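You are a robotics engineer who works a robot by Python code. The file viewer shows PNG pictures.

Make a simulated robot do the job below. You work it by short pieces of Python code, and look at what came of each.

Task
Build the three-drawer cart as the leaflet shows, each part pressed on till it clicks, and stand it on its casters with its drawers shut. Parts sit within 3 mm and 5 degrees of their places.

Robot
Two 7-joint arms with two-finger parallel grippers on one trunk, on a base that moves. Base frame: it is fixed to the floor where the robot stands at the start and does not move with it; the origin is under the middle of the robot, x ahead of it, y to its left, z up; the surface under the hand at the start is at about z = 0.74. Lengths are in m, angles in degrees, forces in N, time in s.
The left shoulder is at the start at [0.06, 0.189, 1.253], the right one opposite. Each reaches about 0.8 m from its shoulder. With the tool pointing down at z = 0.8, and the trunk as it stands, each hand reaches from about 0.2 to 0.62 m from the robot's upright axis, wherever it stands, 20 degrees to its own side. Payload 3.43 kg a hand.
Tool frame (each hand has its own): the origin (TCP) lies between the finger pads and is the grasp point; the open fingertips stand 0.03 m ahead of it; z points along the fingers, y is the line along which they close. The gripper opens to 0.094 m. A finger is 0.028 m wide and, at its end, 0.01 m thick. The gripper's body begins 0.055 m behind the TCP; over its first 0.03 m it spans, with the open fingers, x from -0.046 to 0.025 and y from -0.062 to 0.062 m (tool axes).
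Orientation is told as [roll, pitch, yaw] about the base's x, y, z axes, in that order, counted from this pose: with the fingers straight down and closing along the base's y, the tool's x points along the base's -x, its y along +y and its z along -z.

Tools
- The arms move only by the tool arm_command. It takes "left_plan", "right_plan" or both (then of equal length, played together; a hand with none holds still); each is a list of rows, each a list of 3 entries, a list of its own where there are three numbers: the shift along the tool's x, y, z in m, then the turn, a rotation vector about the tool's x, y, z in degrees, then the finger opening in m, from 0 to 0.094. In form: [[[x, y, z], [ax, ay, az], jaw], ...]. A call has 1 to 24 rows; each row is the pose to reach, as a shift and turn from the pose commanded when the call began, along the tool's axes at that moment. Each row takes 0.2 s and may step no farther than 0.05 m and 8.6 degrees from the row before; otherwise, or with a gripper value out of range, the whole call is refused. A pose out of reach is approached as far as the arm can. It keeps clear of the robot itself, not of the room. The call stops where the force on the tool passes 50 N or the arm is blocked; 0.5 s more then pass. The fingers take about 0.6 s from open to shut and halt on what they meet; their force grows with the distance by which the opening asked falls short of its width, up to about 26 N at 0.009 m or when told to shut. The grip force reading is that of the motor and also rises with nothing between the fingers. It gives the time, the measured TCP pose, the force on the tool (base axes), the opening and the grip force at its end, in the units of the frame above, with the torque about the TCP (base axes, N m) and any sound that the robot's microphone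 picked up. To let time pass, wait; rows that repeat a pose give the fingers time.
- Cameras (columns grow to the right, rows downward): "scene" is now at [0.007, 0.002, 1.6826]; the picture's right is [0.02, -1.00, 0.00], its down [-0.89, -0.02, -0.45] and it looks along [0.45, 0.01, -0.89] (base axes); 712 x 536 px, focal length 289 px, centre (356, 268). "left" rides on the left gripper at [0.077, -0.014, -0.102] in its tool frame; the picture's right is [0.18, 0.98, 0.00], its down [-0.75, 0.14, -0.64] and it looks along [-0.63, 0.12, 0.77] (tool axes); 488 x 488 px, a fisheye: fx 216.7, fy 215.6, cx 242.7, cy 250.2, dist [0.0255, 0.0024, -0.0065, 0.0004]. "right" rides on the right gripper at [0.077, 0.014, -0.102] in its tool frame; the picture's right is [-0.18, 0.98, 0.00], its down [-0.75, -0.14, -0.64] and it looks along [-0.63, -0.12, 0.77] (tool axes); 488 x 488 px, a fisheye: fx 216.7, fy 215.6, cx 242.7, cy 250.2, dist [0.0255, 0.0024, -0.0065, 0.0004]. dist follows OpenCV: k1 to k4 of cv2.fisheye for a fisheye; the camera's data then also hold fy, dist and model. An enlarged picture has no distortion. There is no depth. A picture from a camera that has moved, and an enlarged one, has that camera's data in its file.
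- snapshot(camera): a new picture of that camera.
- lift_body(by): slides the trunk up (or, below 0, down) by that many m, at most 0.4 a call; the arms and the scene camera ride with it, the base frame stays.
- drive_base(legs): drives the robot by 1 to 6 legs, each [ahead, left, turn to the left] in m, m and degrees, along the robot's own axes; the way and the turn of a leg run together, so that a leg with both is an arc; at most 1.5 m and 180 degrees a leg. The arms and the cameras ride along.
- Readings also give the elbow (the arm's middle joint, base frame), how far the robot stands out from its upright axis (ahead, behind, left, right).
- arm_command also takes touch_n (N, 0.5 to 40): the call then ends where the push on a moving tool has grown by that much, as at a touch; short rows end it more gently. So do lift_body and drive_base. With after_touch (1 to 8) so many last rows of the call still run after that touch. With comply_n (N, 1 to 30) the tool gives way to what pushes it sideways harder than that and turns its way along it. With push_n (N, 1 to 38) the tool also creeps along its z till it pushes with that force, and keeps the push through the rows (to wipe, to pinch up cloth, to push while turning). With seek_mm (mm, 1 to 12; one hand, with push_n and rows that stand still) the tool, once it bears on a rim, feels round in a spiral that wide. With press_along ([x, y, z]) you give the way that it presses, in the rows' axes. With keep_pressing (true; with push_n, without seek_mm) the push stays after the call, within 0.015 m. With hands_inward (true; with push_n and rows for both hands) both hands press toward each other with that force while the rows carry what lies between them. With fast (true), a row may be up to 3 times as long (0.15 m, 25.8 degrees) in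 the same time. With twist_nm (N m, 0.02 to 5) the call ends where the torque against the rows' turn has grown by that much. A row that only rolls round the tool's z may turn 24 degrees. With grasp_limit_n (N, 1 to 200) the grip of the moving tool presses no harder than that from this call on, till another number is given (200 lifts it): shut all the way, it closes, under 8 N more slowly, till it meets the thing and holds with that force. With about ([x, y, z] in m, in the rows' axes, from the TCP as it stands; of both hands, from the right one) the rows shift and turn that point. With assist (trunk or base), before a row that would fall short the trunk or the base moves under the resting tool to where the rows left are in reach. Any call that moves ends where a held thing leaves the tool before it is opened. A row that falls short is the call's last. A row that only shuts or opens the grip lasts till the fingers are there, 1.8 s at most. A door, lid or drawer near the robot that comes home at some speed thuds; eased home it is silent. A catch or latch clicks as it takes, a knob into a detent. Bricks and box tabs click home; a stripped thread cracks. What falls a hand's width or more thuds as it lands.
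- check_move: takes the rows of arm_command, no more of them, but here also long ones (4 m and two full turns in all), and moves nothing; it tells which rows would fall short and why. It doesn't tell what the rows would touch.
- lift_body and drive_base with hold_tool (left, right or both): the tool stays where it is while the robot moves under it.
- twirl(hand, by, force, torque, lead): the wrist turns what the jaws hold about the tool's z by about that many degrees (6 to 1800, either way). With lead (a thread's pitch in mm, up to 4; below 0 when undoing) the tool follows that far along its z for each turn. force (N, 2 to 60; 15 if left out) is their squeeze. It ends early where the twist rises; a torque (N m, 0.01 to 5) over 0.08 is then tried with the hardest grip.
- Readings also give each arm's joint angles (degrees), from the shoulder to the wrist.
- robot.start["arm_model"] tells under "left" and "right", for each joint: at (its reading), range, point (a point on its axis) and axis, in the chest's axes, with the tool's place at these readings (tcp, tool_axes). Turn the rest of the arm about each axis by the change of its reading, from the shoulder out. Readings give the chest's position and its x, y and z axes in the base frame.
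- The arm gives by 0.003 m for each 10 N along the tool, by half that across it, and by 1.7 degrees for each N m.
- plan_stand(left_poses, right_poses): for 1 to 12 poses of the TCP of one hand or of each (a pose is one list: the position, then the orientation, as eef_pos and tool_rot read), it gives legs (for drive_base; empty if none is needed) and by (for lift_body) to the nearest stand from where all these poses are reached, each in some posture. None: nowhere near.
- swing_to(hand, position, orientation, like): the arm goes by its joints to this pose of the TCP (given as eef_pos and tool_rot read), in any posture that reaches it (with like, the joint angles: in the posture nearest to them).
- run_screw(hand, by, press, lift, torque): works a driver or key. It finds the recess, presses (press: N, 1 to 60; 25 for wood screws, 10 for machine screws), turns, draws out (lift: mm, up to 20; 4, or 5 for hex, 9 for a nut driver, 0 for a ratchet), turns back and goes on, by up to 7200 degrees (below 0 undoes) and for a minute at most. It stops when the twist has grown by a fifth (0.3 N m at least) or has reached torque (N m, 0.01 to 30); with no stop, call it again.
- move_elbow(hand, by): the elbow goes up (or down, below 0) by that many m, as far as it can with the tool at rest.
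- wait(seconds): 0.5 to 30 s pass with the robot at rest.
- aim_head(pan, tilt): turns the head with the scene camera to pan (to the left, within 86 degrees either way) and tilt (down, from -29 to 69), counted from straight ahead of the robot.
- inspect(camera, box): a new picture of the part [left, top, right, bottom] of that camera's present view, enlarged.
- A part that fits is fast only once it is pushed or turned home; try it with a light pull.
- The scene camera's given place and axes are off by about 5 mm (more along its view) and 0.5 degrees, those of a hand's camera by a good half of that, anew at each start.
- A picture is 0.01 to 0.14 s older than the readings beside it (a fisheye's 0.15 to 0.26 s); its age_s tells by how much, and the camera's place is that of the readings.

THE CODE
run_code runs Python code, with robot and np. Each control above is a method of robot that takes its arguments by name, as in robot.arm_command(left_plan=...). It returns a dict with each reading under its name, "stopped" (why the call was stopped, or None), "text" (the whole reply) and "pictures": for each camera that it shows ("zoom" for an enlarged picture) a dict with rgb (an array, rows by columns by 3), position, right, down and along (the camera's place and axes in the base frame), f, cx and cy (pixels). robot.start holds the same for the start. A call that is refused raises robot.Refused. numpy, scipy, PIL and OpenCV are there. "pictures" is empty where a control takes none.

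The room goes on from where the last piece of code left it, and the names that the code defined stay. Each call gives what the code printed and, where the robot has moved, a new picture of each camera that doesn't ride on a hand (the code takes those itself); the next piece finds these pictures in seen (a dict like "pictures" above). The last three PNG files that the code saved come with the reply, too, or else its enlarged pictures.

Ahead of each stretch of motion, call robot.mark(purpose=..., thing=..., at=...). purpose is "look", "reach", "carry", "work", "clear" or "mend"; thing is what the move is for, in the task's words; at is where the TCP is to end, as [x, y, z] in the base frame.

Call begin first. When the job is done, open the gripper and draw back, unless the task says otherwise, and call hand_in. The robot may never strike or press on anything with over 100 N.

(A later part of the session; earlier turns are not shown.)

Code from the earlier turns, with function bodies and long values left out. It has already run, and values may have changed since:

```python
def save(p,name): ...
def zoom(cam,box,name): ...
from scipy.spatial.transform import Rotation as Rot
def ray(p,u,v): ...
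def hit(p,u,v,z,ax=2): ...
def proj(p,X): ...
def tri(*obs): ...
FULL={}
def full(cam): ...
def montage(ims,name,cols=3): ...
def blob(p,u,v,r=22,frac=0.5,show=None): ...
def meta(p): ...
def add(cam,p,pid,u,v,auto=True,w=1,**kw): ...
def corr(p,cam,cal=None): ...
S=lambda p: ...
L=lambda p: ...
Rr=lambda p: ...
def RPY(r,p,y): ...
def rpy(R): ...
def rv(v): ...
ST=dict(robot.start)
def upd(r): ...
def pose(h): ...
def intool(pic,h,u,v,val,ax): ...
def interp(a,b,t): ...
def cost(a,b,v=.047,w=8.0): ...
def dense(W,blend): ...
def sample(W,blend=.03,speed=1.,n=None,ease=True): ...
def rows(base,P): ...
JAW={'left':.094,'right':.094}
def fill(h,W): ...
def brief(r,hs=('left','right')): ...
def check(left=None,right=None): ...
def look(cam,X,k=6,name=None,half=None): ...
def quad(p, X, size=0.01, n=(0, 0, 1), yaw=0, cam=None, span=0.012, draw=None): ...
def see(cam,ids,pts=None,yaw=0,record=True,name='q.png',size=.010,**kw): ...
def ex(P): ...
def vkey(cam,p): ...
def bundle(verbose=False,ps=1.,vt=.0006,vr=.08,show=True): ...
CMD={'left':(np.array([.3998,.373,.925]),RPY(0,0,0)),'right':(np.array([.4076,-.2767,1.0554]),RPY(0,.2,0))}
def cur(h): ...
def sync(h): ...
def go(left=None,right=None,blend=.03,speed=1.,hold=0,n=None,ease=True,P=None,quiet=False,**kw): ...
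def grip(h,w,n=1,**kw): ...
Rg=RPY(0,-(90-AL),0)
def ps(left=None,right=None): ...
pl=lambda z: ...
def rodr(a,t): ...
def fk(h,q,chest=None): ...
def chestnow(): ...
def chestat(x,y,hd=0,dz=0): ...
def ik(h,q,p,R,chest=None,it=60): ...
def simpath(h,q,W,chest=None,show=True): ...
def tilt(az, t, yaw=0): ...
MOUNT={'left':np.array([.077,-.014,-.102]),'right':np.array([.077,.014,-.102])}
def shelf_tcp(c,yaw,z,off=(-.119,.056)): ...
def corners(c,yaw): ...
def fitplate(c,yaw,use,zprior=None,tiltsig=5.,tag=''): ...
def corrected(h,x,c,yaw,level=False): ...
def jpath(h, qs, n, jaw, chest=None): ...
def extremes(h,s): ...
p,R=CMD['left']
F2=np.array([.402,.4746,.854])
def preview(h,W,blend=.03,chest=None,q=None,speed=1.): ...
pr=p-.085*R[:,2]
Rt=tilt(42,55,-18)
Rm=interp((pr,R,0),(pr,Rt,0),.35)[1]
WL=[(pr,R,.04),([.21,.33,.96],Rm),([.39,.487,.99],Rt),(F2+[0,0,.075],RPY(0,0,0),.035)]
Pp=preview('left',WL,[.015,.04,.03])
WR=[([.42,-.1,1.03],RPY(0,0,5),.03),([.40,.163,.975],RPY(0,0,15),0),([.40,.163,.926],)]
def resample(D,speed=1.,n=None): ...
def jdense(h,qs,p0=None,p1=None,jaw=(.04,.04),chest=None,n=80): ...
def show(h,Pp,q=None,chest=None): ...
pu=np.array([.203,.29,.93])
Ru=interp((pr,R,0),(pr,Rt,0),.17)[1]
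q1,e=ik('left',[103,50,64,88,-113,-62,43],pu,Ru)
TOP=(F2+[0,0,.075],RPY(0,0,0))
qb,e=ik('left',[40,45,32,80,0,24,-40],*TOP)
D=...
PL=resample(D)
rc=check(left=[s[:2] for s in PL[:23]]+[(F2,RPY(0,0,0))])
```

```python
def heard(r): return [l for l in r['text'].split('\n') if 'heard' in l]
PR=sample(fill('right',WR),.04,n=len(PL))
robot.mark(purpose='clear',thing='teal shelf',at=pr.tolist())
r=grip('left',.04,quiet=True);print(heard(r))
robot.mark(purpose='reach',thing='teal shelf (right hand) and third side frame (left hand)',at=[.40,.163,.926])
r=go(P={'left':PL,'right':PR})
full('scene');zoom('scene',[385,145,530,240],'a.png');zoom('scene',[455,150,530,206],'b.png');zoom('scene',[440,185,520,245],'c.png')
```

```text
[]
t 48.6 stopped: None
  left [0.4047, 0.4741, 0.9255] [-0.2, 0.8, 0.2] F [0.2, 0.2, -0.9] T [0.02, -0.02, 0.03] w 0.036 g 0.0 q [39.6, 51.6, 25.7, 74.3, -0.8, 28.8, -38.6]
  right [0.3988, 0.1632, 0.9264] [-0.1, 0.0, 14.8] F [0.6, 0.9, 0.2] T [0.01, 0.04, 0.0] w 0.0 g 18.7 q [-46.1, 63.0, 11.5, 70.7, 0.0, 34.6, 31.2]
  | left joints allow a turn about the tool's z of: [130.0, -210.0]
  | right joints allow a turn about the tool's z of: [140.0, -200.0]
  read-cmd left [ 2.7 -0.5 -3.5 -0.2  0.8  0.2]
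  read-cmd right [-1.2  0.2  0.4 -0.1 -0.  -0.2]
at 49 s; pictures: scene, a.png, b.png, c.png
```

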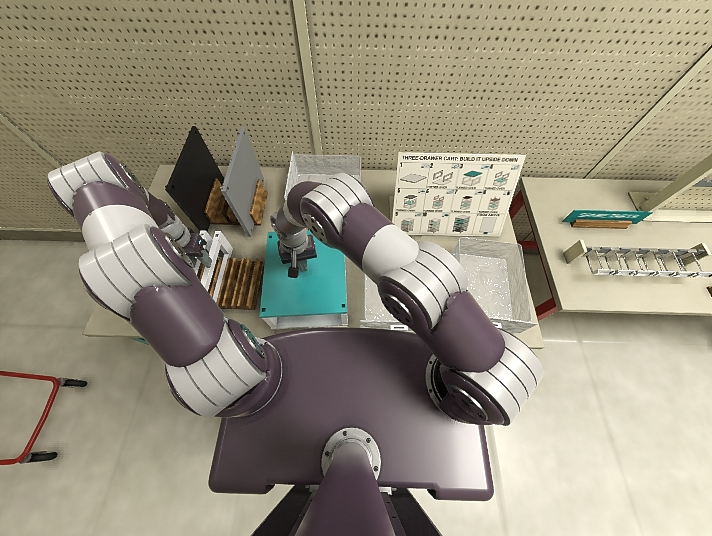

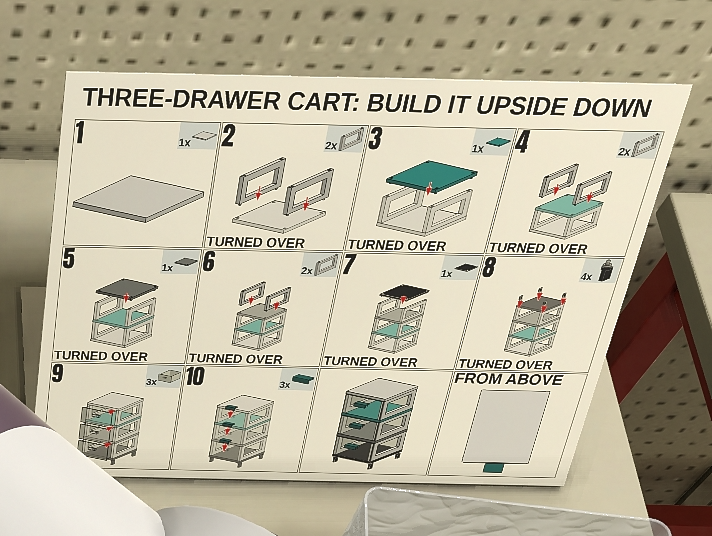

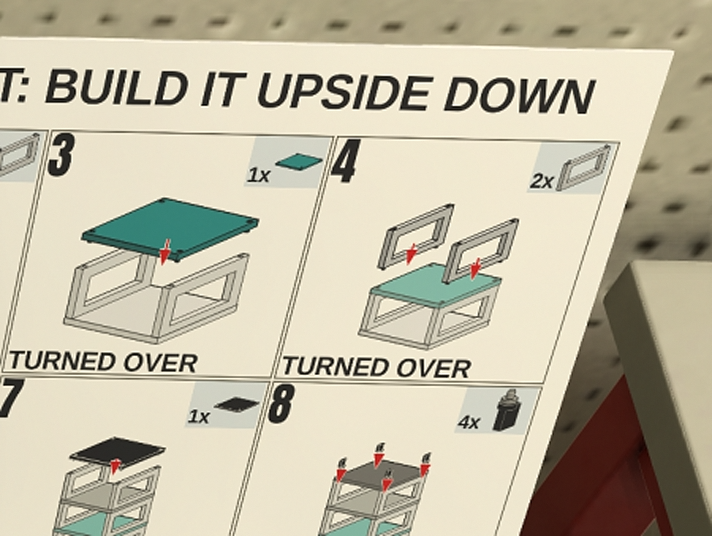

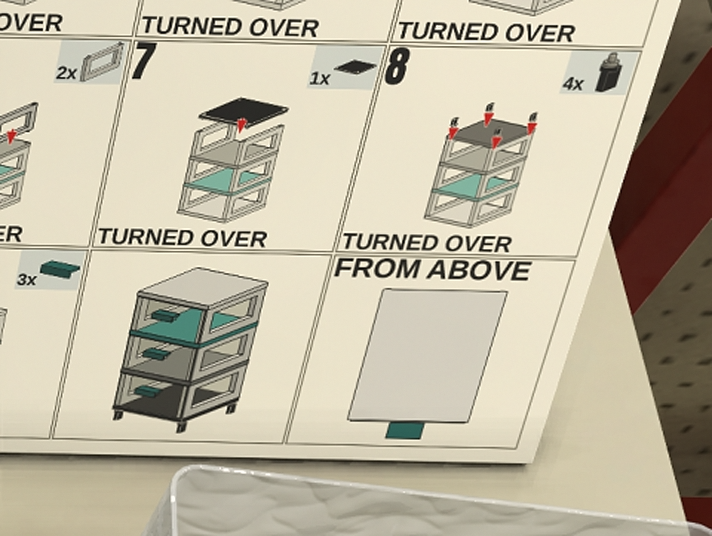

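```python
sync('left')
robot.mark(purpose='work',thing='teal shelf',at=[.40,.163,.914])
p,R=CMD['right']
r=go(P={'right':[(np.array([.40,.163,z]),R,0) for z in (.922,.918,.915,.912,.910,.908,.906,.904,.902,.902)]},touch_n=28)
```

```text
t 50.8 stopped: None
  right [0.3998, 0.163, 0.9102] [-0.1, 0.0, 14.8] F [-1.0, -3.2, 20.2] T [-0.13, 0.13, 0.03] w 0.0 g 19.0 q [-46.0, 66.0, 11.5, 68.3, 0.0, 34.1, 31.1]
  | right joints allow a turn about the tool's z of: [140.0, -200.0]
  | heard: snap
  read-cmd right [-0.2  0.   8.2 -0.1 -0.  -0.2]
at 51 s; pictures: scene
```

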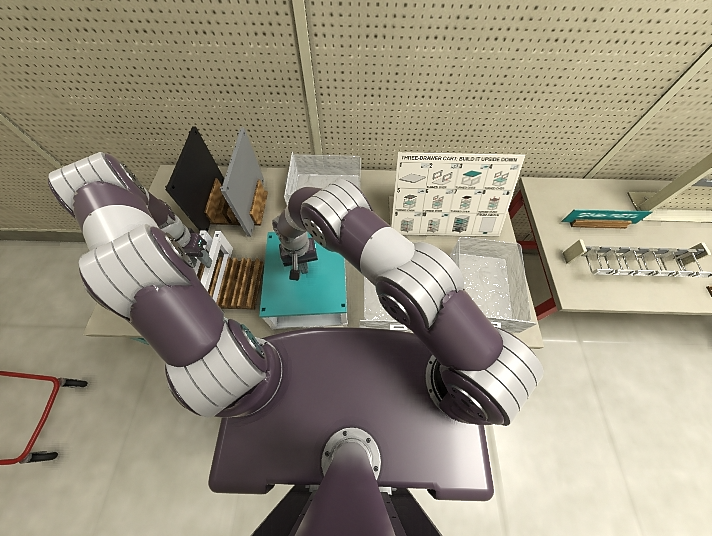

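```python
robot.mark(purpose='reach',thing='third side frame',at=F2.tolist())
PARK=np.array([.40,-.16,1.10])
r=go(left=[([.4015,.4746,.915],RPY(0,0,0)),([.4015,.4746,.855],)],right=[([.40,.163,.96],),(PARK,RPY(0,0,10))],blend=.02,hold=1)
r=grip('left',0)
full('scene');full('right')
x=fitplate([.4,.1628,.880],4.4,{'scene':[0,1,2,3],'right':[0,1,2]},zprior=(.8805,.0005),tiltsig=.05)
```

```text
t 53.8 stopped: None
  left [0.4016, 0.477, 0.8552] [0.2, 0.0, -0.3] F [-0.3, -0.7, 0.2] T [0.01, 0.02, 0.0] w 0.036 g 0.0 q [40.1, 62.9, 26.1, 66.7, -0.3, 23.9, -40.1]
  right [0.3997, -0.1608, 1.1013] [0.0, 0.1, 10.2] F [0.7, 0.0, -0.3] T [0.0, 0.0, 0.02] w 0.0 g 19.5 q [-4.4, 16.3, 18.7, 112.8, 0.1, 32.2, -5.8]
  | left joints allow a turn about the tool's z of: [130.0, -210.0]
  | right joints allow a turn about the tool's z of: [170.0, -160.0]
  read-cmd left [ 0.1  2.4  0.2  0.2 -0.  -0.3]
  read-cmd right [-0.3 -0.8  1.3 -0.   0.1  0.2]
t 54.4 stopped: None
  left [0.4015, 0.4768, 0.855] [0.1, 0.0, -0.3] F [0.1, 0.1, -0.6] T [0.01, -0.03, 0.02] w 0.0218 g 25.8 q [40.1, 63.0, 26.1, 66.7, -0.3, 24.0, -40.2]
  | left_mean force: [0.03, -0.35, 0.18]
  | right_mean force: [0.23, 0.22, -0.05]
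  | left joints allow a turn about the tool's z of: [130.0, -210.0]
  read-cmd left [ 0.   2.2  0.   0.1 -0.  -0.3]
scene 0 [0.516  0.2881 0.88  ] off mm [0.5 0.8 0. ] size 10.8 score 16.9
scene 1 [0.5345 0.0582 0.88  ] off mm [1.3 0.7 0. ] size 10.8 score 16.2
scene 2 [0.2851 0.038  0.88  ] off mm [ 0.6 -0.4  0. ] size 10.8 score 18.3
scene 3 [0.2664 0.2681 0.88  ] off mm [-0.4 -0.   0. ] size 11.2 score 17.1
right 0 [0.5146 0.2862 0.88  ] off mm [-0.9 -1.1  0. ] size 10.8 score 14.6
right 1 [0.5332 0.0569 0.88  ] off mm [ 0.  -0.6  0. ] size 10.8 score 15.0
right 2 [0.2842 0.0367 0.88  ] off mm [-0.3 -1.6  0. ] size 10.8 score 16.7
centre [0.4002 0.1627 0.8798] roll,pitch,yaw [ 0.01 -0.01  4.57] res 0.89
[[0.5153 0.2875 0.8799]
 [0.5337 0.0578 0.8798]
 [0.2851 0.0379 0.8798]
 [0.2667 0.2676 0.8798]]
at 54 s; pictures: scene, q_scene.png, q_right.png
```

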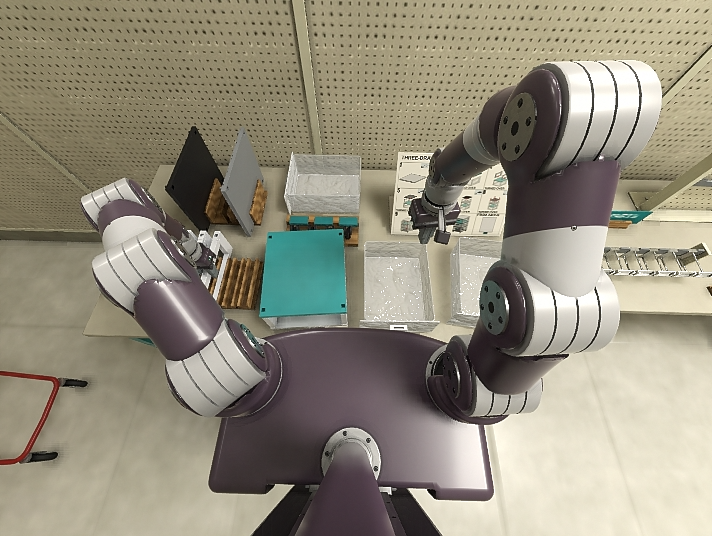

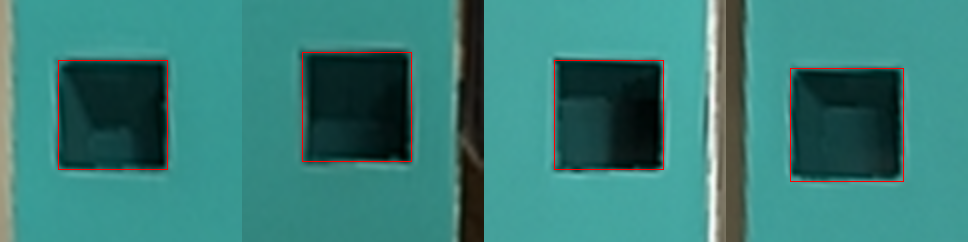

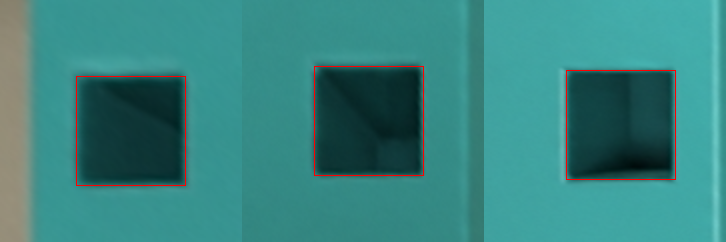

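```python
SOCK=corners(x[:3],x[5]);YW=x[5]
def side(s): return (SOCK[1]+SOCK[2])/2 if s=='R' else (SOCK[0]+SOCK[3])/2
def framefix(s,ztop,ends=('n','f')):
    i=(2,1) if s=='R' else (3,0)
    T={'n':np.r_[SOCK[i[0]][:2],ztop],'f':np.r_[SOCK[i[1]][:2],ztop]}
    o=see('scene',list(ends),pts=T,yaw=YW,record=False,name='q_scene.png')
    return o,T
t=side('R');R=RPY(0,0,YW+.3)
robot.mark(purpose='carry',thing='third side frame',at=[float(t[0]),float(t[1]),.984])
r=go(left=[([.4015,.4746,.925],),([.403,.36,1.03],),([t[0],t[1]+.03,1.03],R),([t[0],t[1]-.001,1.005],)],blend=.03,hold=2)
full('scene');full('right');full('left')
zt=.8655+(ST['left_eef_pos'][2]-.855)
o,T=framefix('R',zt,('n',))
b=see('right',['n','f'],pts=T,yaw=YW,record=False,name='q_right.png')
z2=look('right',SOCK[1]+[0,0,.01],half=22);z3=look('right',SOCK[2]+[0,0,.01],half=22);montage([z2,z3],'a.png')
```

```text
t 58.3 stopped: None
  left [0.4052, 0.0477, 1.0043] [0.1, -0.2, 4.8] F [-0.3, -0.3, -1.5] T [-0.04, -0.02, 0.03] w 0.0218 g 26.3 q [-22.5, 28.0, 32.5, 95.6, -0.7, 23.7, 27.8]
  | left_mean force: [-0.03, -0.1, -1.11]
  | right_mean force: [0.11, 0.05, 0.01]
  | left joints allow a turn about the tool's z of: [200.0, -140.0]
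  read-cmd left [-4.2  0.8 -0.7  0.1 -0.2 -0.1]
scene n [0.2805 0.0352 1.0148] off mm [-4.6 -2.8  0. ] size 10.8 score 23.2
right n [0.2812 0.0314 1.0148] off mm [-3.9 -6.5  0. ] size 10.8 score 10.0
right f [0.5274 0.0505 1.0148] off mm [-6.2 -7.3  0. ] size 9.6 score 9.6
at 58 s; pictures: scene, q_scene.png, q_right.png, a.png
```

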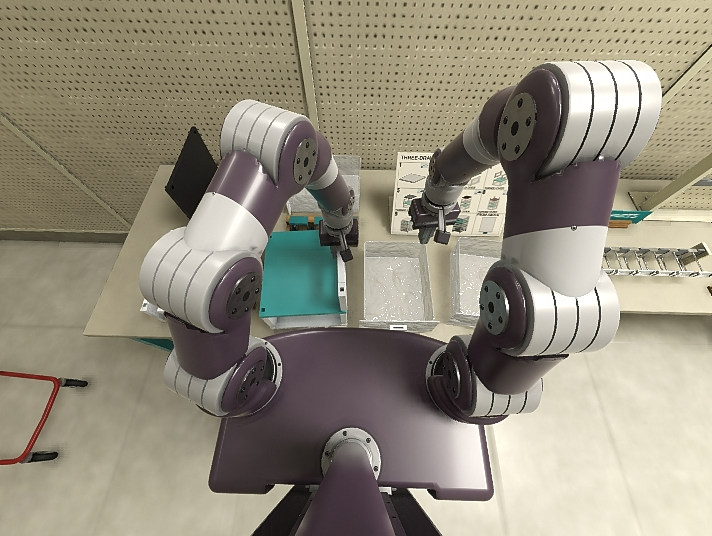

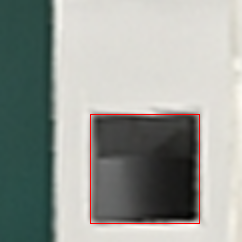

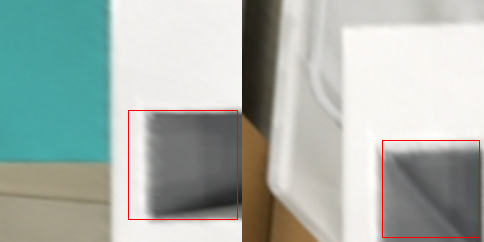

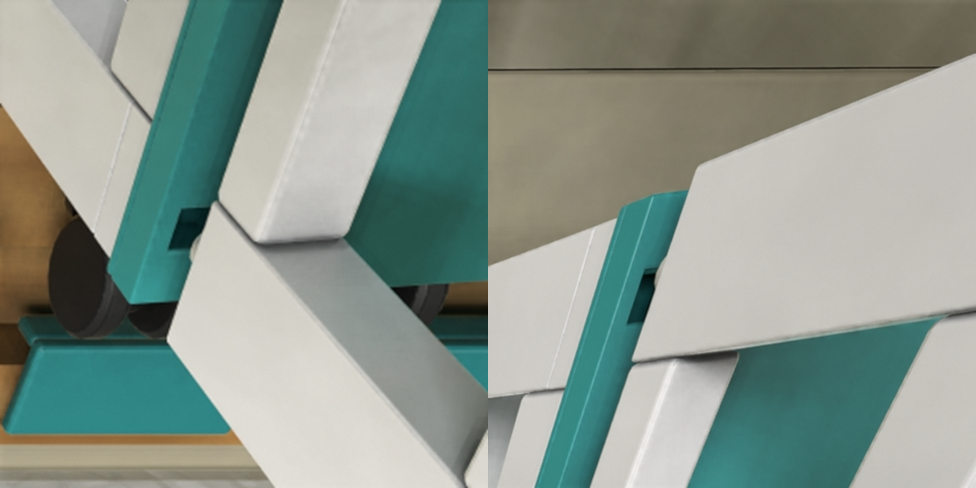

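```python
zs=look('scene',SOCK[2]+[0,0,.05],name='a.png',half=25)
T2={'n':np.array([.2815,.035,1.012]),'f':np.array([.531,.055,1.012])}
a=see('scene',['n'],pts=T2,yaw=YW,record=False,name='q_scene.png');b=see('right',['n','f'],pts=T2,yaw=YW,record=False,name='q_right.png')
print(tri((S(a['n'][0]),*a['n'][1]),(Rr(b['n'][0]),*b['n'][1])))
for z in(.899,.901):
    print(z,[hit(Rr(z2),*s,z) for s in[(214,202),(168,341)]],[hit(Rr(z3),*s,z) for s in[(212,167),(145,360)]])
print('sockets by right',quad(z2,SOCK[1],cam='right',yaw=YW)[1],SOCK[1],SOCK[2])
```

```text
scene n [0.2817 0.0352 1.012 ] off mm [0.2 0.2 0. ] size 10.8 score 22.6
right n [0.2807 0.0327 1.012 ] off mm [-0.8 -2.3  0. ] size 10.8 score 20.2
right f [0.5291 0.0534 1.012 ] off mm [-1.9 -1.6  0. ] size 10.4 score 19.1
(array([0.2812, 0.0347, 1.0109]), [0.001, 0.001])
0.899 [array([0.5142, 0.0434, 0.899 ]), array([0.5497, 0.0466, 0.899 ])] [array([0.2637, 0.0227, 0.899 ]), array([0.2987, 0.0253, 0.899 ])]
0.901 [array([0.5129, 0.042 , 0.901 ]), array([0.5482, 0.0452, 0.901 ])] [array([0.2641, 0.0215, 0.901 ]), array([0.2988, 0.0241, 0.901 ])]
sockets by right [0.5331 0.0518 0.8798] [0.5337 0.0578 0.8798] [0.2851 0.0379 0.8798]
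at 58 s; pictures: a.png, q_scene.png, q_right.png
```

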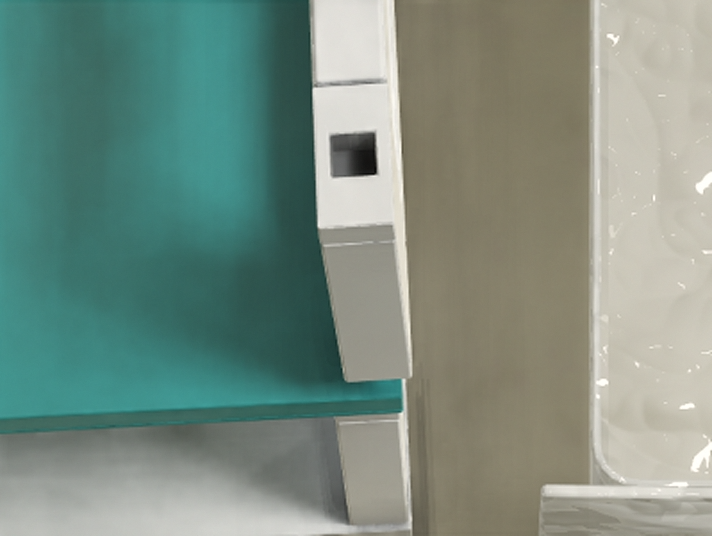

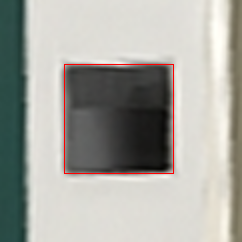

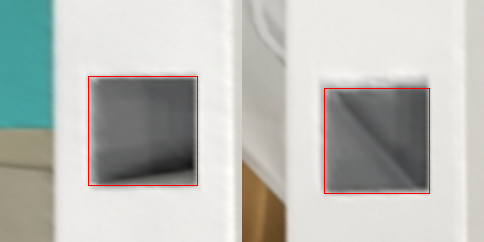

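```python
def press(h,dxy,dyaw,depth,tn=14,jaw=0):
    p,R=CMD[h];R=rv([0,0,dyaw])@R;p=p+np.r_[dxy,0]
    zs=[.003,.007];
    while zs[-1]<depth-.004: zs.append(zs[-1]+.003)
    while zs[-1]<depth+.007: zs.append(zs[-1]+.002)
    return go(P={h:[(p-[0,0,z],R,jaw) for z in zs]},touch_n=tn)
robot.mark(purpose='work',thing='third side frame',at=[.409,.05,.985])
r=press('left',[.0032,.0029],-.15,.019)
```

```text
t 61.1 stopped: stopped in row 10 (left hand): the force on the tool changed by as much as was asked; the commanded pose now lies on the row's line, as far along as the tool got
  left [0.4121, 0.0504, 0.983] [0.3, -0.3, 4.8] F [2.0, -0.4, -1.6] T [0.08, 0.03, 0.07] w 0.0217 g 26.7 q [-21.9, 31.3, 33.1, 93.4, -1.3, 21.9, 27.9]
  | left joints allow a turn about the tool's z of: [200.0, -140.0]
  | heard: snap
  | stopped in row 10 (left hand): the force on the tool changed by as much as was asked; the commanded pose now lies on the row's line, as far along as the tool got
  read-cmd left [0. 0. 0. 0. 0. 0.]
at 61 s; pictures: scene
```

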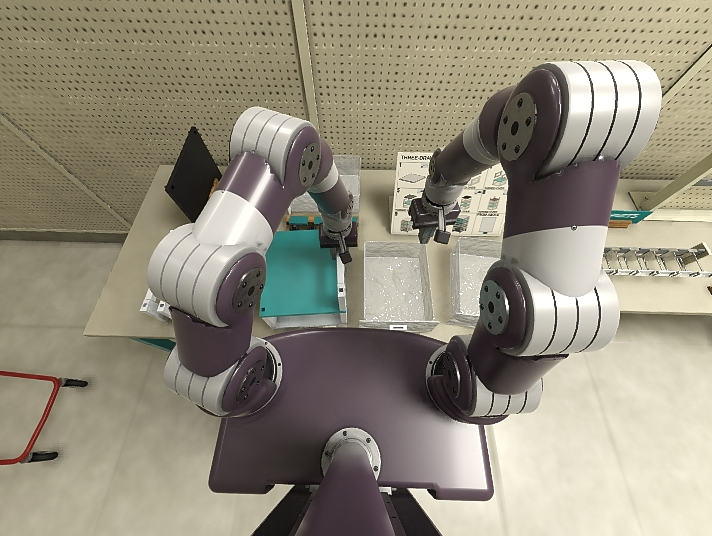

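```python
def blendsync(h,k=.4):
    p,R=pose(h);a,Ra=CMD[h];CMD[h]=(a+k*(p-a),Rot.from_rotvec(k*Rot.from_matrix(R@Ra.T).as_rotvec()).as_matrix()@Ra)
CMD['left']=(np.array([.4105,.0502,.983]),RPY(.15,-.1,4.65))
robot.mark(purpose='clear',thing='third side frame',at=[.41,.05,1.05])
r=grip('left',.036,quiet=True)
robot.mark(purpose='reach',thing='fourth side frame',at=[.4015,.5247,.855])
r=go(left=[([.4105,.05,1.05],),([.404,.33,1.03],),([.4015,.5247,.95],RPY(0,0,0),.035),([.4015,.5247,.855],)],blend=.03)
blendsync('left')
full('scene');full('right')
o=see('scene',['0','3'],pts={'0':SOCK[0],'3':SOCK[3]},yaw=YW,record=False)
assert r['stopped'] is None and abs(r['left_eef_pos'][1]-.5247)<.004
r=grip('left',0)
GZ=r['left_eef_pos'][2];GX=r['left_eef_pos'][0]
```

```text
t 65.6 stopped: None
  left [0.402, 0.5262, 0.8565] [0.0, -0.2, 0.0] F [0.5, 0.0, 0.1] T [0.0, -0.02, -0.01] w 0.0359 g 0.0 q [44.7, 68.8, 22.2, 57.3, 0.4, 31.4, -45.0]
  | left joints allow a turn about the tool's z of: [120.0, -210.0]
  read-cmd left [ 0.5  1.5  1.5  0.  -0.2  0. ]
scene 0 [0.5171 0.2894 0.8798] off mm [1.9 2.  0. ] size 10.8 score 17.2
scene 3 [0.2676 0.2685 0.8798] off mm [0.9 0.9 0. ] size 11.2 score 17.6
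t 66.2 stopped: None
  left [0.4019, 0.526, 0.8569] [-0.1, -0.2, 0.0] F [0.3, -0.1, 0.6] T [0.0, -0.03, 0.0] w 0.022 g 26.2 q [44.7, 68.7, 22.2, 57.4, 0.4, 31.5, -45.0]
  | left_mean force: [-0.34, -0.26, -0.05]
  | right_mean force: [0.0, 0.07, -0.61]
  | left joints allow a turn about the tool's z of: [120.0, -210.0]
  read-cmd left [ 0.2  0.7  1.3 -0.1 -0.1 -0. ]
at 66 s; pictures: scene, q.png
```

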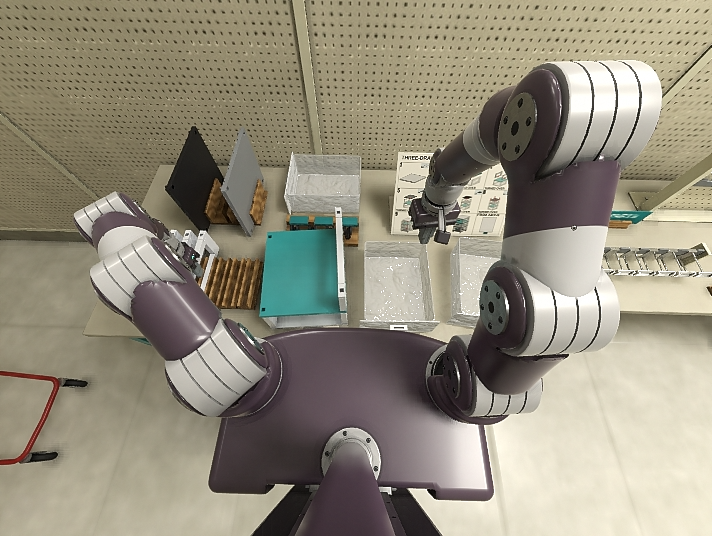

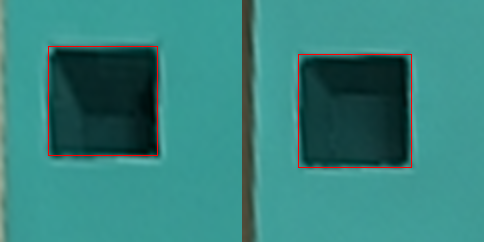

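```python
SOCK[0]=o['0'][2];SOCK[3]=o['3'][2];YW=np.degrees(np.arctan2(*(SOCK[0]-SOCK[3])[1::-1]));print(YW)
t=side('L');R=RPY(0,0,YW)
robot.mark(purpose='carry',thing='fourth side frame',at=[float(t[0]),float(t[1]),.984])
r=go(left=[([.4018,.5253,.925],),([.397,.39,1.03],),([t[0],t[1]+.02,1.03],R),([t[0],t[1],1.005],)],blend=.03,hold=2)
full('scene');full('right')
def fixcalc(o,T):
    d={k:o[k][2]-T[k] for k in o};m=np.mean(list(d.values()),0)
    dy=np.degrees((d['f'][1]-d['n'][1])/.25) if len(d)==2 else 0;print('offset',m*1000,'yaw',dy);return -m[:2],-dy
zt=.864+(ST['left_eef_pos'][2]-GZ)
o,T=framefix('L',zt);dxy,dyaw=fixcalc(o,T)
b=see('right',['n','f'],pts=T,yaw=YW,record=False,name='q_right.png')
```

```text
4.801143626742969
t 68.6 stopped: None
  left [0.3937, 0.2794, 1.0051] [0.1, 0.1, 4.9] F [-0.5, 0.1, -0.9] T [-0.02, -0.01, 0.01] w 0.022 g 26.0 q [15.0, 23.0, 36.3, 100.3, -0.2, 20.4, -10.0]
  | left_mean force: [0.66, -0.13, -1.33]
  | right_mean force: [-0.43, 0.11, 0.01]
  | left joints allow a turn about the tool's z of: [160.0, -180.0]
  read-cmd left [1.3 0.4 0.1 0.1 0.1 0.1]
scene n [0.269  0.269  1.0122] off mm [1.4 0.5 0. ] size 10.8 score 23.4
scene f [0.5178 0.2883 1.0122] off mm [ 0.7 -1.1  0. ] size 10.8 score 22.2
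offset [ 1.03   -0.3149  0.    ] yaw -0.38075201843609613
right n [0.2715 0.2748 1.0122] off mm [3.9 6.3 0. ] size 9.6 score 2.1
right f [0.5156 0.2867 1.0122] off mm [-1.6 -2.7  0. ] size 10.4 score 16.8
at 69 s; pictures: scene, q_scene.png, q_right.png
```

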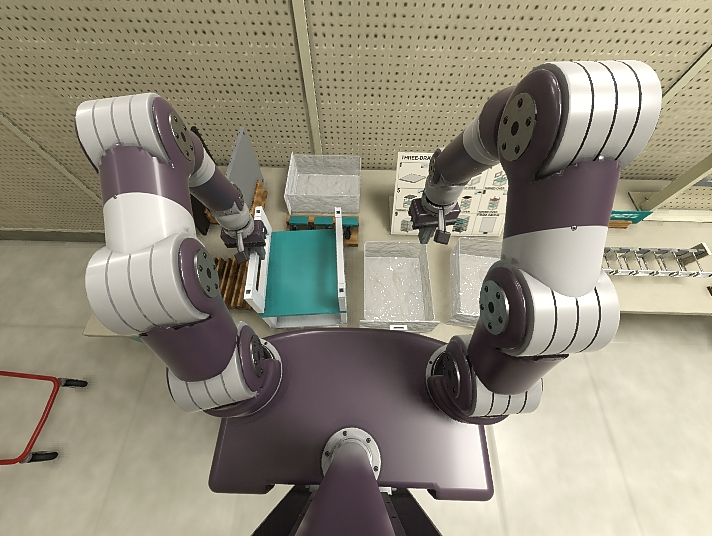

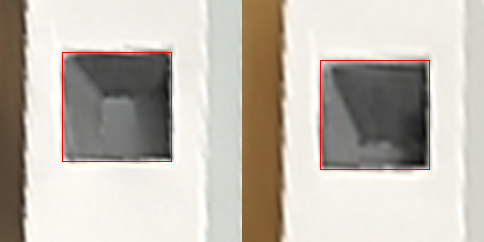

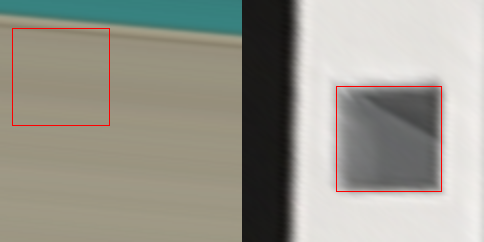

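```python
def press(h,dxy,dyaw,depth,tn=14,jaw=0):
    p,R=CMD[h];R=rv([0,0,dyaw])@R;p=p+np.r_[dxy,0];z0=ST[h+'_eef_pos'][2]-CMD[h][0][2]
    zs=[.003,.007]
    while zs[-1]<depth-.004: zs.append(zs[-1]+.003)
    while zs[-1]<depth+.007: zs.append(zs[-1]+.002)
    r=go(P={h:[(p-[0,0,z],R,jaw) for z in zs]},touch_n=tn)
    if r['stopped']: CMD[h]=(np.r_[p[:2],r[h+'_eef_pos'][2]-z0*.5],R)
    return r
robot.mark(purpose='work',thing='fourth side frame',at=[.392,.279,.985])
r=press('left',dxy,dyaw*.8,.020)
```

```text
t 71.5 stopped: stopped in row 11 (left hand): the force on the tool changed by as much as was asked; the commanded pose now lies on the row's line, as far along as the tool got
  left [0.3923, 0.2797, 0.9842] [0.2, 0.0, 4.9] F [1.0, 0.7, -0.5] T [0.17, -0.05, 0.07] w 0.022 g 26.0 q [15.1, 25.8, 37.5, 98.8, -0.7, 17.6, -9.7]
  | left joints allow a turn about the tool's z of: [160.0, -180.0]
  | heard: snap
  | stopped in row 11 (left hand): the force on the tool changed by as much as was asked; the commanded pose now lies on the row's line, as far along as the tool got
  read-cmd left [0. 0. 0. 0. 0. 0.]
at 71 s; pictures: scene
```

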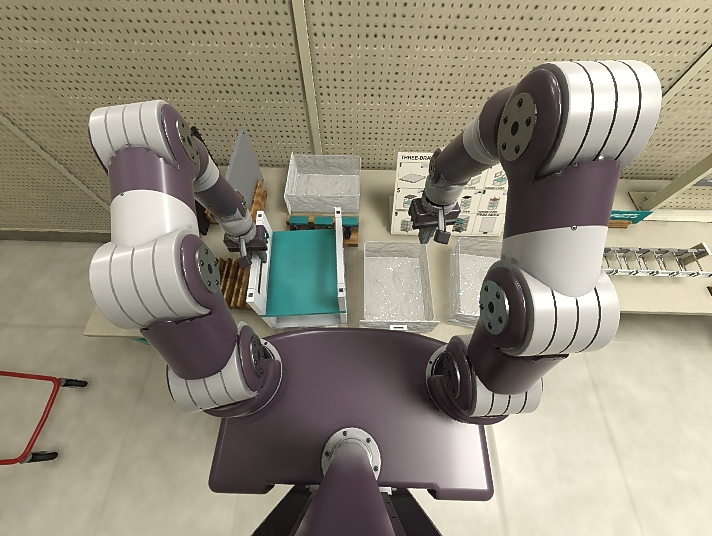

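```python
p,R=CMD['left'];G=np.array([.6245,.4165,.9315]);PRE=G-.09*Rg[:,2]
pu=p+[0,0,.068];qn=np.array(ST['left_joint angles']);q1,e=ik('left',qn,pu,R)
qb,e=ik('left',[38,52,42,65,-48,-52,18],PRE,Rg);print(np.round(q1),np.round(qb),e)
D=dense([(p,R,.045),(pu,R,.045)],.0)+jdense('left',[q1,[19,12,41,103,0,-4,-15],[33,25,46,88,-25,-38,-2],qb],(pu,R),(PRE,Rg),(.045,.045))[1:]
PL=resample(D);print(len(PL));show('left',PL)
rc=check(left=[s[:2] for s in PL]+[(G,Rg)])
for dz in(0,-.05,-.1):
    ch=chestat(0,0,0,dz)
    print(dz,[(np.round(q),round(e,4)) for q,e in[ik('left',q0,np.array(P),RPY(0,0,y),ch,200) for q0,P,y in[([45,70,22,57,0,31,-45],[.40,.625,.855],0),([-22,20,32,95,0,25,27],[.41,.048,1.16],4.6),([15,20,32,95,0,25,-10],[.39,.278,1.16],4.6)]]])
```

```text
[ 15.  17.  33. 103.   0.  27. -10.] [ 37.  48.  47.  70. -43. -54.  11.] 8.825815932658619e-05
13
[0.391 0.279 1.009] [ 15.  23.  36. 100.   0.  21. -10.] 0.000 minz 0.974 maxx 0.443 y 0.215 0.345
[0.392 0.28  1.052] [ 15.  17.  33. 103.   0.  27. -10.] 0.000 minz 1.017 maxx 0.443 y 0.216 0.345
[0.412 0.288 1.055] [ 16.  15.  34. 104.  -0.  19. -12.] 0.000 minz 1.017 maxx 0.454 y 0.223 0.351
[0.43  0.3   1.058] [ 17.  14.  36. 104.  -0.  10. -14.] 0.000 minz 1.018 maxx 0.464 y 0.233 0.359
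[0.446 0.314 1.061] [ 18.  13.  38. 104.  -1.   1. -14.] 0.000 minz 1.021 maxx 0.475 y 0.245 0.371
[0.46  0.333 1.065] [ 20.  13.  40. 104.  -1.  -8. -15.] 0.000 minz 1.024 maxx 0.493 y 0.262 0.386
[0.477 0.361 1.069] [ 23.  14.  42. 102.  -4. -16. -13.] 0.000 minz 1.028 maxx 0.514 y 0.288 0.410
[0.496 0.392 1.072] [ 27.  18.  43.  98. -11. -25. -10.] 0.000 minz 1.032 maxx 0.536 y 0.317 0.438
[0.515 0.419 1.071] [ 31.  23.  43.  93. -19. -34.  -5.] 0.000 minz 1.033 maxx 0.556 y 0.343 0.466
[0.533 0.432 1.061] [ 34.  30.  43.  88. -28. -42.  -1.] 0.000 minz 1.023 maxx 0.574 y 0.357 0.484
[0.543 0.431 1.022] [ 36.  40.  43.  81. -36. -50.   5.] 0.000 minz 0.975 maxx 0.583 y 0.362 0.488
[0.544 0.422 0.987] [ 37.  47.  42.  76. -40. -54.   8.] 0.000 minz 0.938 maxx 0.582 y 0.358 0.483
[0.543 0.416 0.97 ] [ 37.  51.  42.  74. -42. -55.  10.] 0.000 minz 0.921 maxx 0.581 y 0.354 0.479
every row is in reach
0 [(array([ 52.,  95.,  -0.,  32.,  -0.,  53., -52.]), np.float64(0.0002)), (array([-22.,  12.,  23.,  97.,   0.,  48.,  27.]), np.float64(0.0)), (array([ 15.,   5.,  25., 105.,  -0.,  45., -10.]), np.float64(0.0002))]
-0.05 [(array([ 52.,  82.,   5.,  41.,  -0.,  52., -52.]), np.float64(0.0002)), (array([-22.,  17.,   4., 104.,   0.,  55.,  27.]), np.float64(0.0002)), (array([ 15.,   4.,  18., 104.,  -0.,  54., -10.]), np.float64(0.0001))]
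-0.1 [(array([ 52.,  73.,   6.,  47.,  -0.,  53., -52.]), np.float64(0.0001)), (array([-22.,  21., -12., 108.,   0.,  55.,  27.]), np.float64(0.04)), (array([ 15.,  15., -12., 116.,  -0.,  55., -10.]), np.float64(0.0297))]
at 71 s; pictures: scene
```

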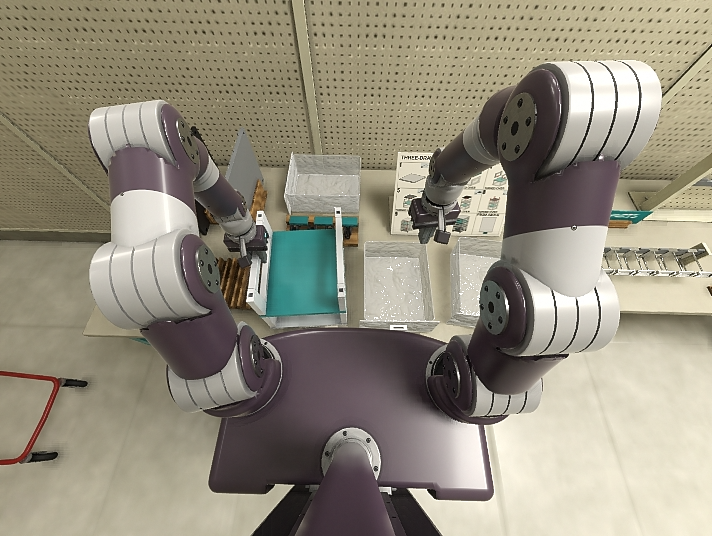

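```python
robot.mark(purpose='clear',thing='fourth side frame',at=pu.tolist())
r=grip('left',.045,quiet=True)
robot.mark(purpose='reach',thing='grey shelf',at=G.tolist())
r=go(P={'left':PL},hold=2)
full('left');full('scene');full('right')
x=fitplate([.4015,.164,.9935],4.7,{'scene':[0,1,2,3],'right':[0,1,2]},zprior=(.9935,.0005),tiltsig=.05)
z1=zoom('left',[205,190,285,270],'a.png');z3=look('scene',[.6,.416,1.0],name='c.png')
```

```text
t 75.6 stopped: None
  left [0.543, 0.4164, 0.969] [-0.1, -65.1, -0.1] F [0.0, 0.0, 0.0] T [0.02, -0.04, 0.02] w 0.0447 g 0.1 q [37.5, 50.2, 43.0, 74.0, -42.4, -55.4, 9.5]
  | left_mean force: [-0.01, -0.03, -0.27]
  | right_mean force: [-0.02, -0.16, 0.31]
  | left joints allow a turn about the tool's z of: [190.0, -160.0]
  read-cmd left [ 0.1 -0.1 -0.5 -0.  -0.1 -0.2]
scene 0 [0.5168 0.2887 0.9935] off mm [ 0.4 -0.4  0. ] size 10.8 score 23.0
scene 1 [0.5356 0.0592 0.9935] off mm [ 0.4 -0.2  0. ] size 10.8 score 23.6
scene 2 [0.2867 0.0388 0.9935] off mm [ 0.  -0.2  0. ] size 10.8 score 24.0
scene 3 [0.2678 0.2686 0.9935] off mm [0. 0. 0.] size 10.8 score 23.8
right 0 [0.5146 0.2861 0.9935] off mm [-1.8 -3.   0. ] size 10.4 score 17.5
right 1 [0.5336 0.0575 0.9935] off mm [-1.6 -1.9  0. ] size 10.8 score 19.5
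right 2 [0.2854 0.0377 0.9935] off mm [-1.3 -1.3  0. ] size 10.8 score 20.0
centre [0.4014 0.1637 0.993 ] roll,pitch,yaw [0.01 0.02 4.65] res 1.23
[[0.5164 0.2886 0.993 ]
 [0.535  0.059  0.9929]
 [0.2865 0.0388 0.993 ]
 [0.2678 0.2684 0.993 ]]
at 76 s; pictures: scene, q_right.png, a.png, c.png
```

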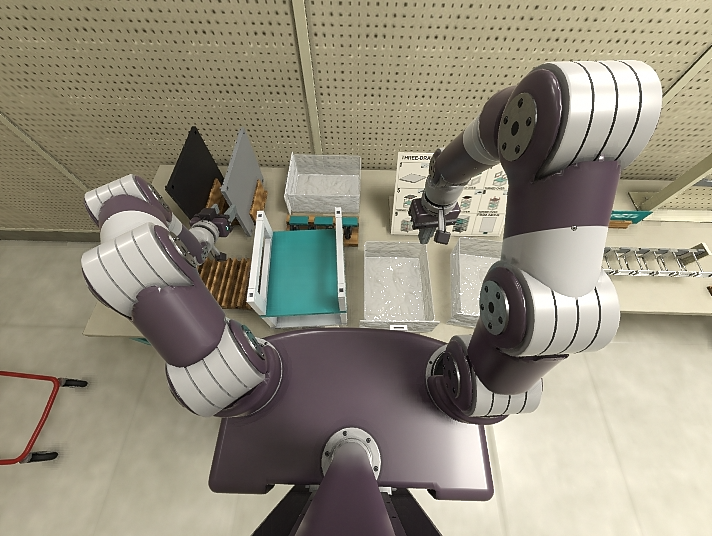

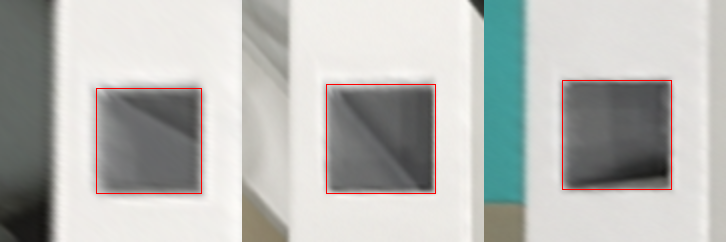

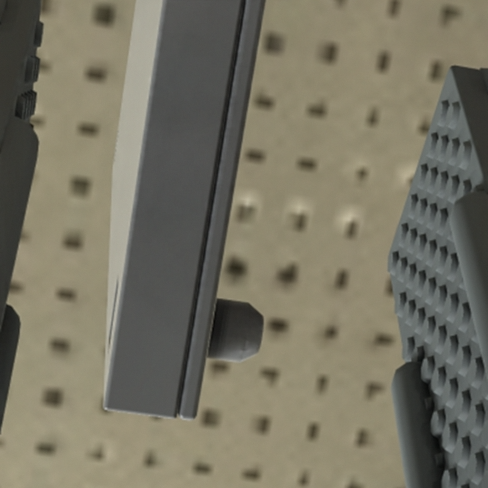

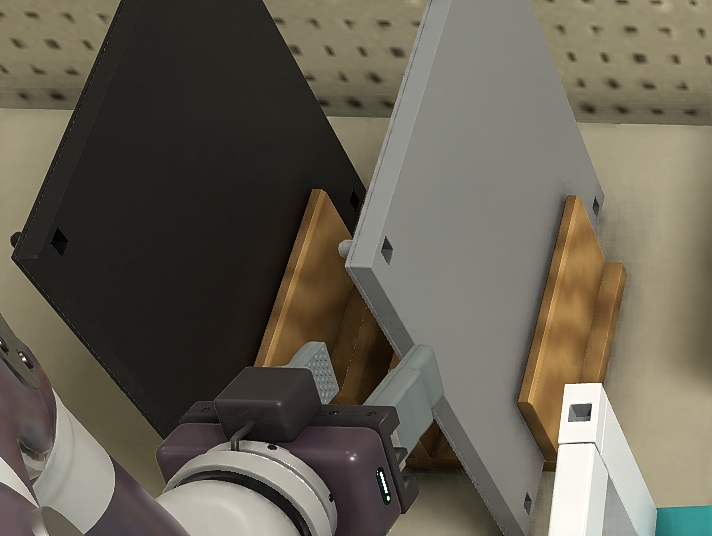

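```python
SOCK=corners([.4017,.1638,.9935],4.68);YW=4.68;Cc=SOCK.mean(0)
q1,q3=L(z1),S(z3)
A,e=tri((q1,104,409),(q3,370,267));print(A,e);Bq,e=tri((q1,195,418),(q3,346,266));print(Bq,e)
yc=(A[1]+Bq[1])/2;print('tcp by camera',FULL['left']['position']-pose('left')[1]@MOUNT['left'])
assert abs(yc-.416)<.004 and abs(A[0]-.599)<.004
G=np.array([A[0]+.025,yc+.0002,A[2]-.125+.056]);print(G)
r=go(left=[(G-.05*Rg[:,2],),(G,)],blend=.02,speed=.7)
r=grip('left',0)
robot.mark(purpose='carry',thing='grey shelf',at=[.279,.21,1.0])
def lift(by,**kw):
    z0=ST['trunk travel left (down, up)'][1];r=upd(robot.lift_body(by=by,**kw));d=z0-r['trunk travel left (down, up)'][1]
    for h in CMD:
        if kw.get('hold_tool') not in(h,'both'): CMD[h]=(CMD[h][0]+[0,0,d],CMD[h][1])
    brief(r);print('trunk',r['trunk travel left (down, up)'],[np.round((pose(h)[0]-CMD[h][0])*1000,1) for h in CMD]);return r
r=lift(.14)
```

```text
[0.5994 0.4074 1.0006] [0.0008, 0.0008]
[0.6003 0.4207 1.0001] [0.0002, 0.0002]
tcp by camera [0.5435 0.4147 0.9685]
[0.6244 0.4142 0.9316]
t 76.9 stopped: None
  left [0.625, 0.4139, 0.9324] [-0.1, -65.1, -0.1] F [-0.1, 0.1, 0.3] T [-0.02, 0.04, 0.02] w 0.0447 g 0.1 q [30.8, 67.6, 32.1, 56.2, -40.9, -45.7, 17.0]
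  | left joints allow a turn about the tool's z of: [210.0, -160.0]
  read-cmd left [ 0.6 -0.3  0.8 -0.  -0.1 -0.2]
t 77.4 stopped: None
  left [0.6264, 0.414, 0.9331] [0.0, -65.1, -0.1] F [-0.1, 0.8, 0.4] T [0.07, -0.03, 0.07] w 0.0181 g 26.2 q [30.7, 67.8, 32.1, 56.1, -40.6, -45.6, 16.9]
  | left_mean force: [0.48, 0.64, 0.2]
  | right_mean force: [-0.14, 0.03, -0.14]
  | left joints allow a turn about the tool's z of: [210.0, -160.0]
  read-cmd left [ 2.  -0.2  1.5 -0.  -0.1 -0.1]
t 79.7 stopped: None
  left [0.6258, 0.4142, 1.0705] [-0.1, -65.0, 0.0] F [0.1, -0.6, -2.3] T [0.03, 0.29, -0.02] w 0.0181 g 26.4 q [30.7, 67.5, 32.9, 55.7, -40.7, -45.5, 16.9]
  right [0.3986, -0.1616, 1.2401] [0.0, 0.1, 10.2] F [0.1, -0.8, -1.0] T [-0.01, 0.01, -0.02] w 0.0 g 19.3 q [-4.4, 16.5, 18.4, 113.1, 0.1, 32.0, -5.8]
trunk [-0.967, 0.023] [array([ 1.4, -0. , -1.1]), array([-1.4, -1.6,  0.1])]
at 80 s; pictures: scene
```

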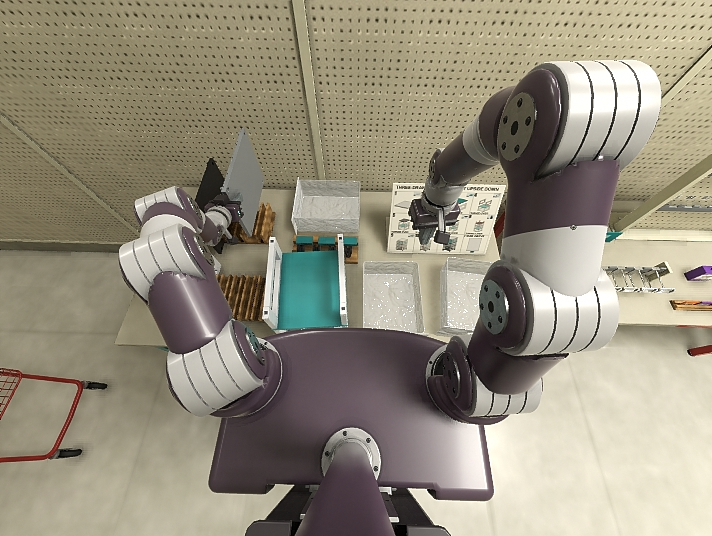

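```python
full('scene');full('right')
x=fitplate(Cc,YW,{'scene':[0,1,2,3]},zprior=(.9935,.0001),tiltsig=.02)
SOCK=corners(x[:3],x[5]);YW=x[5];Cc=SOCK.mean(0)
def plate_pts(s):
    # the shelf's outline, held as in the rack grasp
    t=np.linspace(-1,1,9);E=[[.119+.144*a,y,-.056+.125*b] for y in(-.007,.017) for a,b in [(u,v) for u in t for v in(-1,1)]+[(u,v) for u in(-1,1) for v in t]]
    return s[0]+(np.array(E)@Rg)@s[1].T
def plate_clear(Pp,top):
    for s in Pp:
        E=plate_pts(s);m=(E[:,1]<.33)&(E[:,0]<.58);print(np.round(s[0],3),'over cart by %.3f'%((E[m,2].min()-top) if m.any() else 9),'xmax %.2f ymax %.2f'%(E[:,0].max(),E[:,1].max()))
p1,Rp=shelf_tcp(Cc,YW,1.12,(-.118,.056));p2,_=shelf_tcp(Cc,YW,.9935+.007+.024,(-.118,.056))
W=[([.47,.415,1.205],Rg),(p1,Rp),(p2,)]
Pp=sample(fill('left',W),[.06,.04],.8);plate_clear(Pp,.9935);show('left',Pp[::2])
r=check(left=[s[:2] for s in Pp[-24:]])
```

```text
scene 0 [0.5162 0.2886 0.9935] off mm [-0.4 -0.2  0. ] size 10.8 score 21.1
scene 1 [0.5352 0.0593 0.9935] off mm [-0.2  0.2  0. ] size 10.8 score 22.0
scene 2 [0.2862 0.0388 0.9935] off mm [-0.6 -0.   0. ] size 10.8 score 23.9
scene 3 [0.2672 0.2684 0.9935] off mm [-0.8 -0.1  0. ] size 10.8 score 22.6
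centre [0.4012 0.1638 0.9935] roll,pitch,yaw [-0.  -0.   4.7] res 0.23
[[0.516  0.2888 0.9935]
 [0.5349 0.0592 0.9935]
 [0.2863 0.0387 0.9935]
 [0.2675 0.2684 0.9935]]
[0.609 0.414 1.085] over cart by 9.000 xmax 0.87 ymax 0.43
[0.581 0.414 1.109] over cart by 9.000 xmax 0.84 ymax 0.43
[0.553 0.415 1.134] over cart by 9.000 xmax 0.82 ymax 0.43
[0.525 0.415 1.158] over cart by 9.000 xmax 0.79 ymax 0.43
[0.495 0.413 1.181] over cart by 9.000 xmax 0.76 ymax 0.43
[0.465 0.401 1.192] over cart by 9.000 xmax 0.73 ymax 0.43
[0.445 0.386 1.192] over cart by 9.000 xmax 0.71 ymax 0.42
[0.43  0.372 1.187] over cart by 0.017 xmax 0.70 ymax 0.41
[0.417 0.358 1.181] over cart by 0.016 xmax 0.68 ymax 0.41
[0.403 0.343 1.175] over cart by 0.018 xmax 0.67 ymax 0.40
[0.39  0.329 1.169] over cart by 0.022 xmax 0.66 ymax 0.39
[0.376 0.314 1.163] over cart by 0.028 xmax 0.65 ymax 0.39
[0.363 0.3   1.157] over cart by 0.035 xmax 0.63 ymax 0.38
[0.349 0.286 1.151] over cart by 0.044 xmax 0.62 ymax 0.37
[0.336 0.271 1.145] over cart by 0.055 xmax 0.61 ymax 0.36
[0.323 0.257 1.139] over cart by 0.066 xmax 0.60 ymax 0.34
[0.309 0.242 1.133] over cart by 0.079 xmax 0.58 ymax 0.33
[0.296 0.228 1.126] over cart by 0.091 xmax 0.57 ymax 0.32
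[0.283 0.214 1.106] over cart by 0.090 xmax 0.56 ymax 0.30
[0.279 0.21  1.069] over cart by 0.059 xmax 0.56 ymax 0.30
[0.279 0.21  1.039] over cart by 0.029 xmax 0.56 ymax 0.30
[0.279 0.21  1.024] over cart by 0.014 xmax 0.56 ymax 0.30
[0.609 0.414 1.085] [ 32.  62.  36.  60. -40. -47.  15.] 0.000 minz 1.036 maxx 0.647 y 0.352 0.476
[0.553 0.415 1.134] [ 36.  46.  43.  75. -42. -53.  11.] 0.000 minz 1.085 maxx 0.590 y 0.353 0.477
[0.495 0.413 1.181] [ 42.  31.  48.  89. -47. -57.  10.] 0.000 minz 1.132 maxx 0.533 y 0.351 0.476
[0.445 0.386 1.192] [ 47.  26.  50.  99. -54. -63.  18.] 0.000 minz 1.146 maxx 0.483 y 0.325 0.461
[0.417 0.358 1.181] [ 50.  28.  52. 103. -59. -69.  25.] 0.000 minz 1.141 maxx 0.454 y 0.300 0.441
[0.39  0.329 1.169] [ 53.  31.  54. 104. -64. -76.  31.] 0.000 minz 1.131 maxx 0.428 y 0.278 0.416
[0.363 0.3   1.157] [ 56.  37.  57. 105. -70. -81.  36.] 0.000 minz 1.109 maxx 0.401 y 0.247 0.388
[0.336 0.271 1.145] [ 60.  43.  59. 103. -76. -85.  39.] 0.000 minz 1.089 maxx 0.374 y 0.214 0.355
[0.309 0.242 1.133] [ 65.  52.  62. 100. -83. -88.  43.] 0.000 minz 1.073 maxx 0.347 y 0.183 0.318
[0.283 0.214 1.106] [ 73.  65.  63.  92. -92. -87.  48.] 0.000 minz 1.044 maxx 0.320 y 0.154 0.278
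[0.279 0.21  1.039] [ 75.  81.  60.  77. -94. -87.  53.] 0.000 minz 0.977 maxx 0.317 y 0.151 0.272
every row is in reach
at 80 s; pictures: scene, q_scene.png
```

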